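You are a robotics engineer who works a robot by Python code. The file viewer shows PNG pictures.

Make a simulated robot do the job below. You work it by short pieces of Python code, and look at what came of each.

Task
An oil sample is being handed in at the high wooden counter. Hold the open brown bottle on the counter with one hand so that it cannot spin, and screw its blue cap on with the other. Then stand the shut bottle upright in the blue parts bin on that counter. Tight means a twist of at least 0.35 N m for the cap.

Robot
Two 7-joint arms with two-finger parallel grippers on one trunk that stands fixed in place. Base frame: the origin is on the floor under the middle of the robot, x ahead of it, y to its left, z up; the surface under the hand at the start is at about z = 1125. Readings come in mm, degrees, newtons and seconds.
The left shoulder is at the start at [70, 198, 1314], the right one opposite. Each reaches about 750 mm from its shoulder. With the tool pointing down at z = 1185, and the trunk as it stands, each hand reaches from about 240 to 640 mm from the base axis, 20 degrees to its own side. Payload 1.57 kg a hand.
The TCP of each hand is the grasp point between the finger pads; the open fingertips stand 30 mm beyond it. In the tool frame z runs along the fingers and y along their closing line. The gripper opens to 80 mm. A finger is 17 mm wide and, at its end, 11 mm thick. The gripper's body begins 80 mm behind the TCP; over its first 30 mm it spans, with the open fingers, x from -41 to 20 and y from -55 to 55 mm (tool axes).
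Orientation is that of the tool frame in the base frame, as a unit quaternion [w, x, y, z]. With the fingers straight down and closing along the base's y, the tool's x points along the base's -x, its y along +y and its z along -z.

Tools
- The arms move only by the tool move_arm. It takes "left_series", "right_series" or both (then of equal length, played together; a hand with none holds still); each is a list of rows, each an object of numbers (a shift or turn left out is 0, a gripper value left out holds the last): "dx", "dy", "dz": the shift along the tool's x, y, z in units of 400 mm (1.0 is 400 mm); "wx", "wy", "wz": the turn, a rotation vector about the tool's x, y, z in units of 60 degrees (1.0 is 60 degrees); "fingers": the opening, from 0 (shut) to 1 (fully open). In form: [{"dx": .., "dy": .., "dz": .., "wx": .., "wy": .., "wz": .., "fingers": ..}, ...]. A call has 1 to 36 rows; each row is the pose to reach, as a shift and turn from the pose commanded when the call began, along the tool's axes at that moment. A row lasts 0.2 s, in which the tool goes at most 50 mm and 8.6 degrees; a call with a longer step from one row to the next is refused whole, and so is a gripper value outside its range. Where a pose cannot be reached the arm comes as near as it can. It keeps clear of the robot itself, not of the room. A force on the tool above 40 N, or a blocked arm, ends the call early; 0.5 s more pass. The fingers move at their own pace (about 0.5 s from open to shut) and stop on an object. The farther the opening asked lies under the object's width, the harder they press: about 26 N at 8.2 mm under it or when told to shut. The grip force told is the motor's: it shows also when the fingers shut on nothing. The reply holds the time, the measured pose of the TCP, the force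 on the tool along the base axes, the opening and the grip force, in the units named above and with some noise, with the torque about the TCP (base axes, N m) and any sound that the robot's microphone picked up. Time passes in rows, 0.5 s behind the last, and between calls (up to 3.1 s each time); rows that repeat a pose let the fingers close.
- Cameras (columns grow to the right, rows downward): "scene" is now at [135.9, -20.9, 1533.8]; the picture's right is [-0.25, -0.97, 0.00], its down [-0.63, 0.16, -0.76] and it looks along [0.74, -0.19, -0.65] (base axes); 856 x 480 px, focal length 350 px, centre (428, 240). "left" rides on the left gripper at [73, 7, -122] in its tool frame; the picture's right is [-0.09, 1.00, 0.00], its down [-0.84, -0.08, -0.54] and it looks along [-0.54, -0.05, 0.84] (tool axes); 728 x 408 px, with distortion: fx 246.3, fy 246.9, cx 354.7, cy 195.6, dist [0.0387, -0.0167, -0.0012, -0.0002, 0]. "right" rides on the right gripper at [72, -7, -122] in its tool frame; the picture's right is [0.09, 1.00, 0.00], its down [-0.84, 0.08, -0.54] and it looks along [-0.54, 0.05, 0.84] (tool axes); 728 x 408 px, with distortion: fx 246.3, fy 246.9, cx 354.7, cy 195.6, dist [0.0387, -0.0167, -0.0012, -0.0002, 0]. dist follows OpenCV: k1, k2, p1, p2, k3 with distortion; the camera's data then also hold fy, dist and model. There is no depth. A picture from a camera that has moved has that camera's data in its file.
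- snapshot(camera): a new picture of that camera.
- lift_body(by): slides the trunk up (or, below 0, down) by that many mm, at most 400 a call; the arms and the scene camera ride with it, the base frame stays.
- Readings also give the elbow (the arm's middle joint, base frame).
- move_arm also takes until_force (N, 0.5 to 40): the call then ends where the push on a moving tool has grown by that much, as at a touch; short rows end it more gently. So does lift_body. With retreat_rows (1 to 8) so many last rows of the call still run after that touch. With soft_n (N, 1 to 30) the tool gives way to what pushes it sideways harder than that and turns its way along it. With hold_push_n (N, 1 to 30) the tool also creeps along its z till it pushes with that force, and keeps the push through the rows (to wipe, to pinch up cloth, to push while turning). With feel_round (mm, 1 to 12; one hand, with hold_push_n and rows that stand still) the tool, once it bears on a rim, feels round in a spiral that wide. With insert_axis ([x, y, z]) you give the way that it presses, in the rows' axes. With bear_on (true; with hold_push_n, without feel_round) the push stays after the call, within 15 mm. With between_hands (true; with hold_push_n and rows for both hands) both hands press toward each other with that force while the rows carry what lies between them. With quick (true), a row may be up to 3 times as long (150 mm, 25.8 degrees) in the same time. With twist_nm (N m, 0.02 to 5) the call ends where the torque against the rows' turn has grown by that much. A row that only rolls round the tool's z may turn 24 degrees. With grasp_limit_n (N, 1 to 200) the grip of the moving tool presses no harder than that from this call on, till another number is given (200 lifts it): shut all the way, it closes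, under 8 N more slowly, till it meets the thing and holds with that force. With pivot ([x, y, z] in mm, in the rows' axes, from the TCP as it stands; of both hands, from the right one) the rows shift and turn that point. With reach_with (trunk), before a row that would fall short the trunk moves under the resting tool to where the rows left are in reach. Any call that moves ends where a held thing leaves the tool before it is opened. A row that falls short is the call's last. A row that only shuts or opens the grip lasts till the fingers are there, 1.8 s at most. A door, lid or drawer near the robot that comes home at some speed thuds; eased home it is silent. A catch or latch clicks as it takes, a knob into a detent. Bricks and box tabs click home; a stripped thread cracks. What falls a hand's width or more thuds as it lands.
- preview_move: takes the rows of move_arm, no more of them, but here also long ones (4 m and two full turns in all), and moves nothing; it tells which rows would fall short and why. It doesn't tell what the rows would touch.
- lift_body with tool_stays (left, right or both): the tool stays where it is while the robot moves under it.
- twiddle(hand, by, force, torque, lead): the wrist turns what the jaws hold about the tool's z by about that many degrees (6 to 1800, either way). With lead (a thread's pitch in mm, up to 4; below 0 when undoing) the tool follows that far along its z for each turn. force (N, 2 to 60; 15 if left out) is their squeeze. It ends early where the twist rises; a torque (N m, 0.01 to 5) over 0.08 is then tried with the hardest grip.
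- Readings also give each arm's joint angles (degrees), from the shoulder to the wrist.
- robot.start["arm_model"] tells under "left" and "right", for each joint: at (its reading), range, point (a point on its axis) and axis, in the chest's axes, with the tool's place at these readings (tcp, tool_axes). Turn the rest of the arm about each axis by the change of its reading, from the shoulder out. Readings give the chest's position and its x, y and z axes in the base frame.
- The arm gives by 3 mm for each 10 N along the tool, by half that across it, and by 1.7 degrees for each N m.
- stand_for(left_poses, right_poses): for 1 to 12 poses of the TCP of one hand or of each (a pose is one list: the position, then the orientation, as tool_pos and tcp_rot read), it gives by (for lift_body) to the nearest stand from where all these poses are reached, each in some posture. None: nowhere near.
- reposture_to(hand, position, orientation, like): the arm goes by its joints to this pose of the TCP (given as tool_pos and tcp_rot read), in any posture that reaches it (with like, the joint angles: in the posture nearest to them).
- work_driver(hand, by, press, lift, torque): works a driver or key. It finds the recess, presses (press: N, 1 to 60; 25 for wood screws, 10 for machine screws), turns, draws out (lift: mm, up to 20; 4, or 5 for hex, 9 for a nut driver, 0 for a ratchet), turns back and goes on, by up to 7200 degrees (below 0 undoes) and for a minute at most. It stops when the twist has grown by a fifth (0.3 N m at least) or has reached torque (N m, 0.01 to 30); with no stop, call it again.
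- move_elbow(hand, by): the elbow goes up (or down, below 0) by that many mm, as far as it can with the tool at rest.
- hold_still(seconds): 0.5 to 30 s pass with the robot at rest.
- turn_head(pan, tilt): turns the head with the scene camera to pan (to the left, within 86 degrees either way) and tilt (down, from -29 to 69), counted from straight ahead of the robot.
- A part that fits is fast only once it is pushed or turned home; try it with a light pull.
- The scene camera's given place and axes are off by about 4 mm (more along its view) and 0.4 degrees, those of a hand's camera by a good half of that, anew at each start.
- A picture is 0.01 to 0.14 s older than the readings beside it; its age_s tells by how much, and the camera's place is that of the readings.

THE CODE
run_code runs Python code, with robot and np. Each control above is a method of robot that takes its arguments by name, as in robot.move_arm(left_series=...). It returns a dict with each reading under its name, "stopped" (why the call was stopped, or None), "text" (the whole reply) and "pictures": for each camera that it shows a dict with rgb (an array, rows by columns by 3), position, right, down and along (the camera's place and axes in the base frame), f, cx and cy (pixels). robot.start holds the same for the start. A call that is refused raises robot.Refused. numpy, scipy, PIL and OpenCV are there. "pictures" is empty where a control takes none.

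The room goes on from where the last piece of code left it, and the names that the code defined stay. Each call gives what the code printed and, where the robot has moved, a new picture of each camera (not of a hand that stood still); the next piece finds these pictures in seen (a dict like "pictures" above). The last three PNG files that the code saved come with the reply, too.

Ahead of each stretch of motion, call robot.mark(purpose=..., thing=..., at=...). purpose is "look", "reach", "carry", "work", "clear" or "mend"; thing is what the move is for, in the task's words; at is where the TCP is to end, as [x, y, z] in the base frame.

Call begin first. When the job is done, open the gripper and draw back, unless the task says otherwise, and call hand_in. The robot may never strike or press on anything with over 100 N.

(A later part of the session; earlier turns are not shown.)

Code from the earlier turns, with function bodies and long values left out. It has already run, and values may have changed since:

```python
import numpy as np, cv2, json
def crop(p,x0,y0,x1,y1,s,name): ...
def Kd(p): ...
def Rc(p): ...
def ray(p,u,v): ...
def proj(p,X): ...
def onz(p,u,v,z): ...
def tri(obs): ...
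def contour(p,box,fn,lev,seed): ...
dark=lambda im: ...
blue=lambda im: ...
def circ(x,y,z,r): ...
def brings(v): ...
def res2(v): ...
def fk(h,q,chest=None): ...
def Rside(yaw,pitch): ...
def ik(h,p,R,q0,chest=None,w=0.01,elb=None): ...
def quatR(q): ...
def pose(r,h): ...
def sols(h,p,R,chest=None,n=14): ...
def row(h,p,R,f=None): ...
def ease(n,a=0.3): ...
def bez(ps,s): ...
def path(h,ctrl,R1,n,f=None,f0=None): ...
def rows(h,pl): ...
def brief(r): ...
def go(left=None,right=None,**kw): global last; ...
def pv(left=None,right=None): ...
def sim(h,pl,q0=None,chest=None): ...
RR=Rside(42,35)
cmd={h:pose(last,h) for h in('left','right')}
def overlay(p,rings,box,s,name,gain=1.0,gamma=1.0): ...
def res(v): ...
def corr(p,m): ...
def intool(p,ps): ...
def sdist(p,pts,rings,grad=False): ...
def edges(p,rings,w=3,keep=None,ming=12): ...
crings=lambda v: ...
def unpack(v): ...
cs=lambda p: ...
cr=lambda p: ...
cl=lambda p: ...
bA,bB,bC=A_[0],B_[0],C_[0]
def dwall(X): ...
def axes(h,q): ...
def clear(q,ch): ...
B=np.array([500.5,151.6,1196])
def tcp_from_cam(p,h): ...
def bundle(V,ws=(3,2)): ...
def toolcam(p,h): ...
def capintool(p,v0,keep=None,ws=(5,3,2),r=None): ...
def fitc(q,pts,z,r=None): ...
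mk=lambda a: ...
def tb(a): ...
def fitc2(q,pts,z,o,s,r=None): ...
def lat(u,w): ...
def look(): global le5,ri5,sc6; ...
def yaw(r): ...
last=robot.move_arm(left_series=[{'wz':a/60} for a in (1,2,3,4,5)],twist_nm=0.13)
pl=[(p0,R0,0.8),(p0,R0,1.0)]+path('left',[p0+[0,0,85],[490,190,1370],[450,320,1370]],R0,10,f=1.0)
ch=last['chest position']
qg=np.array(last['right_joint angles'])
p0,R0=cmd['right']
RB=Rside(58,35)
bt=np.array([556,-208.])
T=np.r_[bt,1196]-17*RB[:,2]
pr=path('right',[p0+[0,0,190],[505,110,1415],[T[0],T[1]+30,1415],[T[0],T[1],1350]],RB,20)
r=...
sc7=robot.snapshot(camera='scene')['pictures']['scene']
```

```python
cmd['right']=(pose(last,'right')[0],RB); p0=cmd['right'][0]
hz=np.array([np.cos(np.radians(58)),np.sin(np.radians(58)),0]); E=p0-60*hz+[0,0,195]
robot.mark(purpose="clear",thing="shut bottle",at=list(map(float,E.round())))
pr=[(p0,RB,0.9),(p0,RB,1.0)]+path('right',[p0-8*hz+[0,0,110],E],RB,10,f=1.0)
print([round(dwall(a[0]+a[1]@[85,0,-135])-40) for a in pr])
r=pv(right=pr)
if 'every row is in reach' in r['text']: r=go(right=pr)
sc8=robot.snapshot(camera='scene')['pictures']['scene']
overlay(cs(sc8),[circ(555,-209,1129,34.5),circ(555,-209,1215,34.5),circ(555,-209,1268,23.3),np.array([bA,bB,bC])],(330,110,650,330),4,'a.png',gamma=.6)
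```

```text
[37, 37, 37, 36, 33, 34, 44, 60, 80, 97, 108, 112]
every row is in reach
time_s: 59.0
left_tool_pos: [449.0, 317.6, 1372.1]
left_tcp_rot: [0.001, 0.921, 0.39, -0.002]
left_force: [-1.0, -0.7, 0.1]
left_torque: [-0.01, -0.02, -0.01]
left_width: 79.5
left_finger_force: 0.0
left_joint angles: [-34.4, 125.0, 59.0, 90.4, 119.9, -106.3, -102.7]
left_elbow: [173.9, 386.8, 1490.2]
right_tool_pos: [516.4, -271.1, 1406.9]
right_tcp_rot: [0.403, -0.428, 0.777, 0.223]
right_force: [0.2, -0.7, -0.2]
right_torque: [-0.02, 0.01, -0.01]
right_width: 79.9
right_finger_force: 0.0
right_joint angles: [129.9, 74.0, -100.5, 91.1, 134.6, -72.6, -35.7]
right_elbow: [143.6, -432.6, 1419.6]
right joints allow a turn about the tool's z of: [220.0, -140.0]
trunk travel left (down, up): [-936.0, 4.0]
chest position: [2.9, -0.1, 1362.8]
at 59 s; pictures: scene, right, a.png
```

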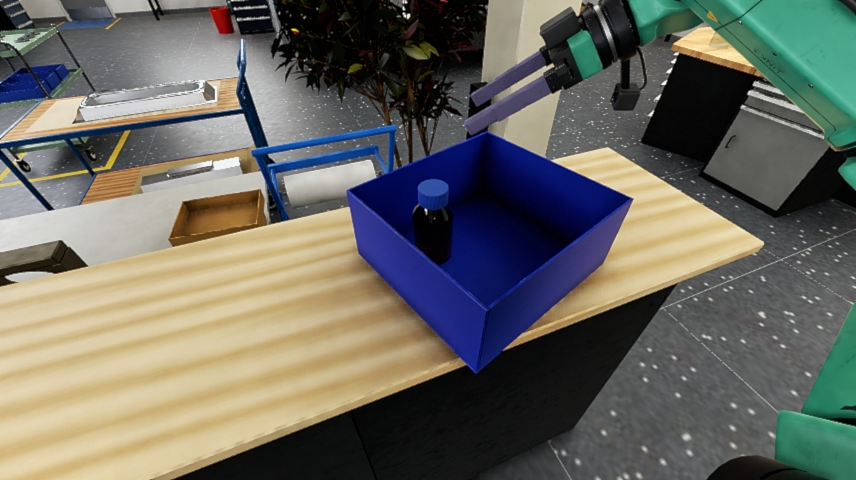

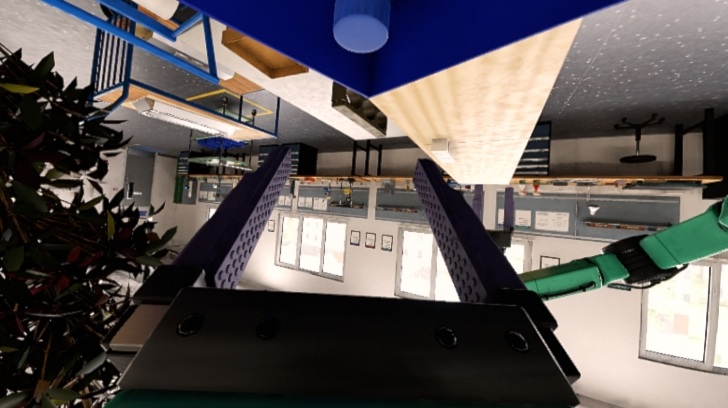

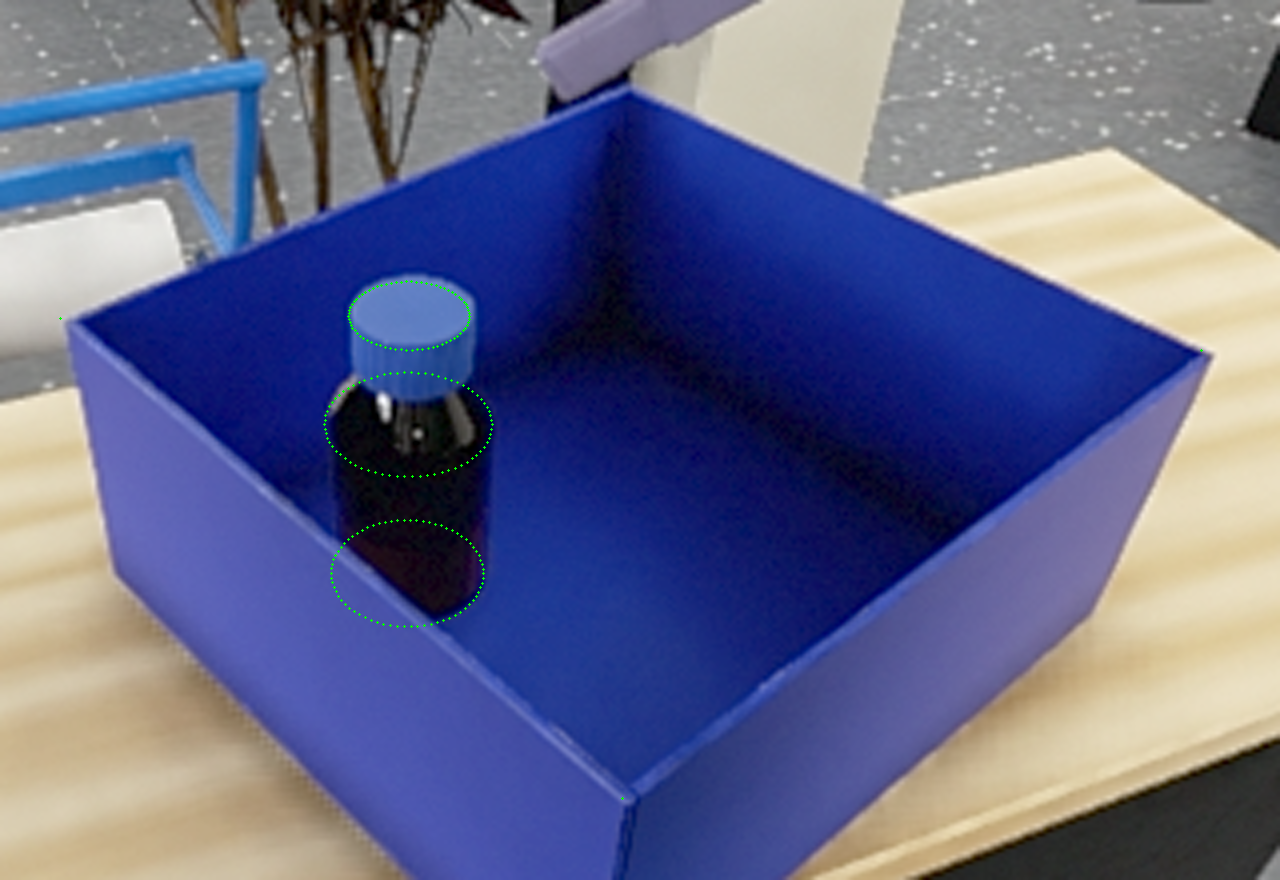

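Request:
hand_in()

```text
Handed in.
```

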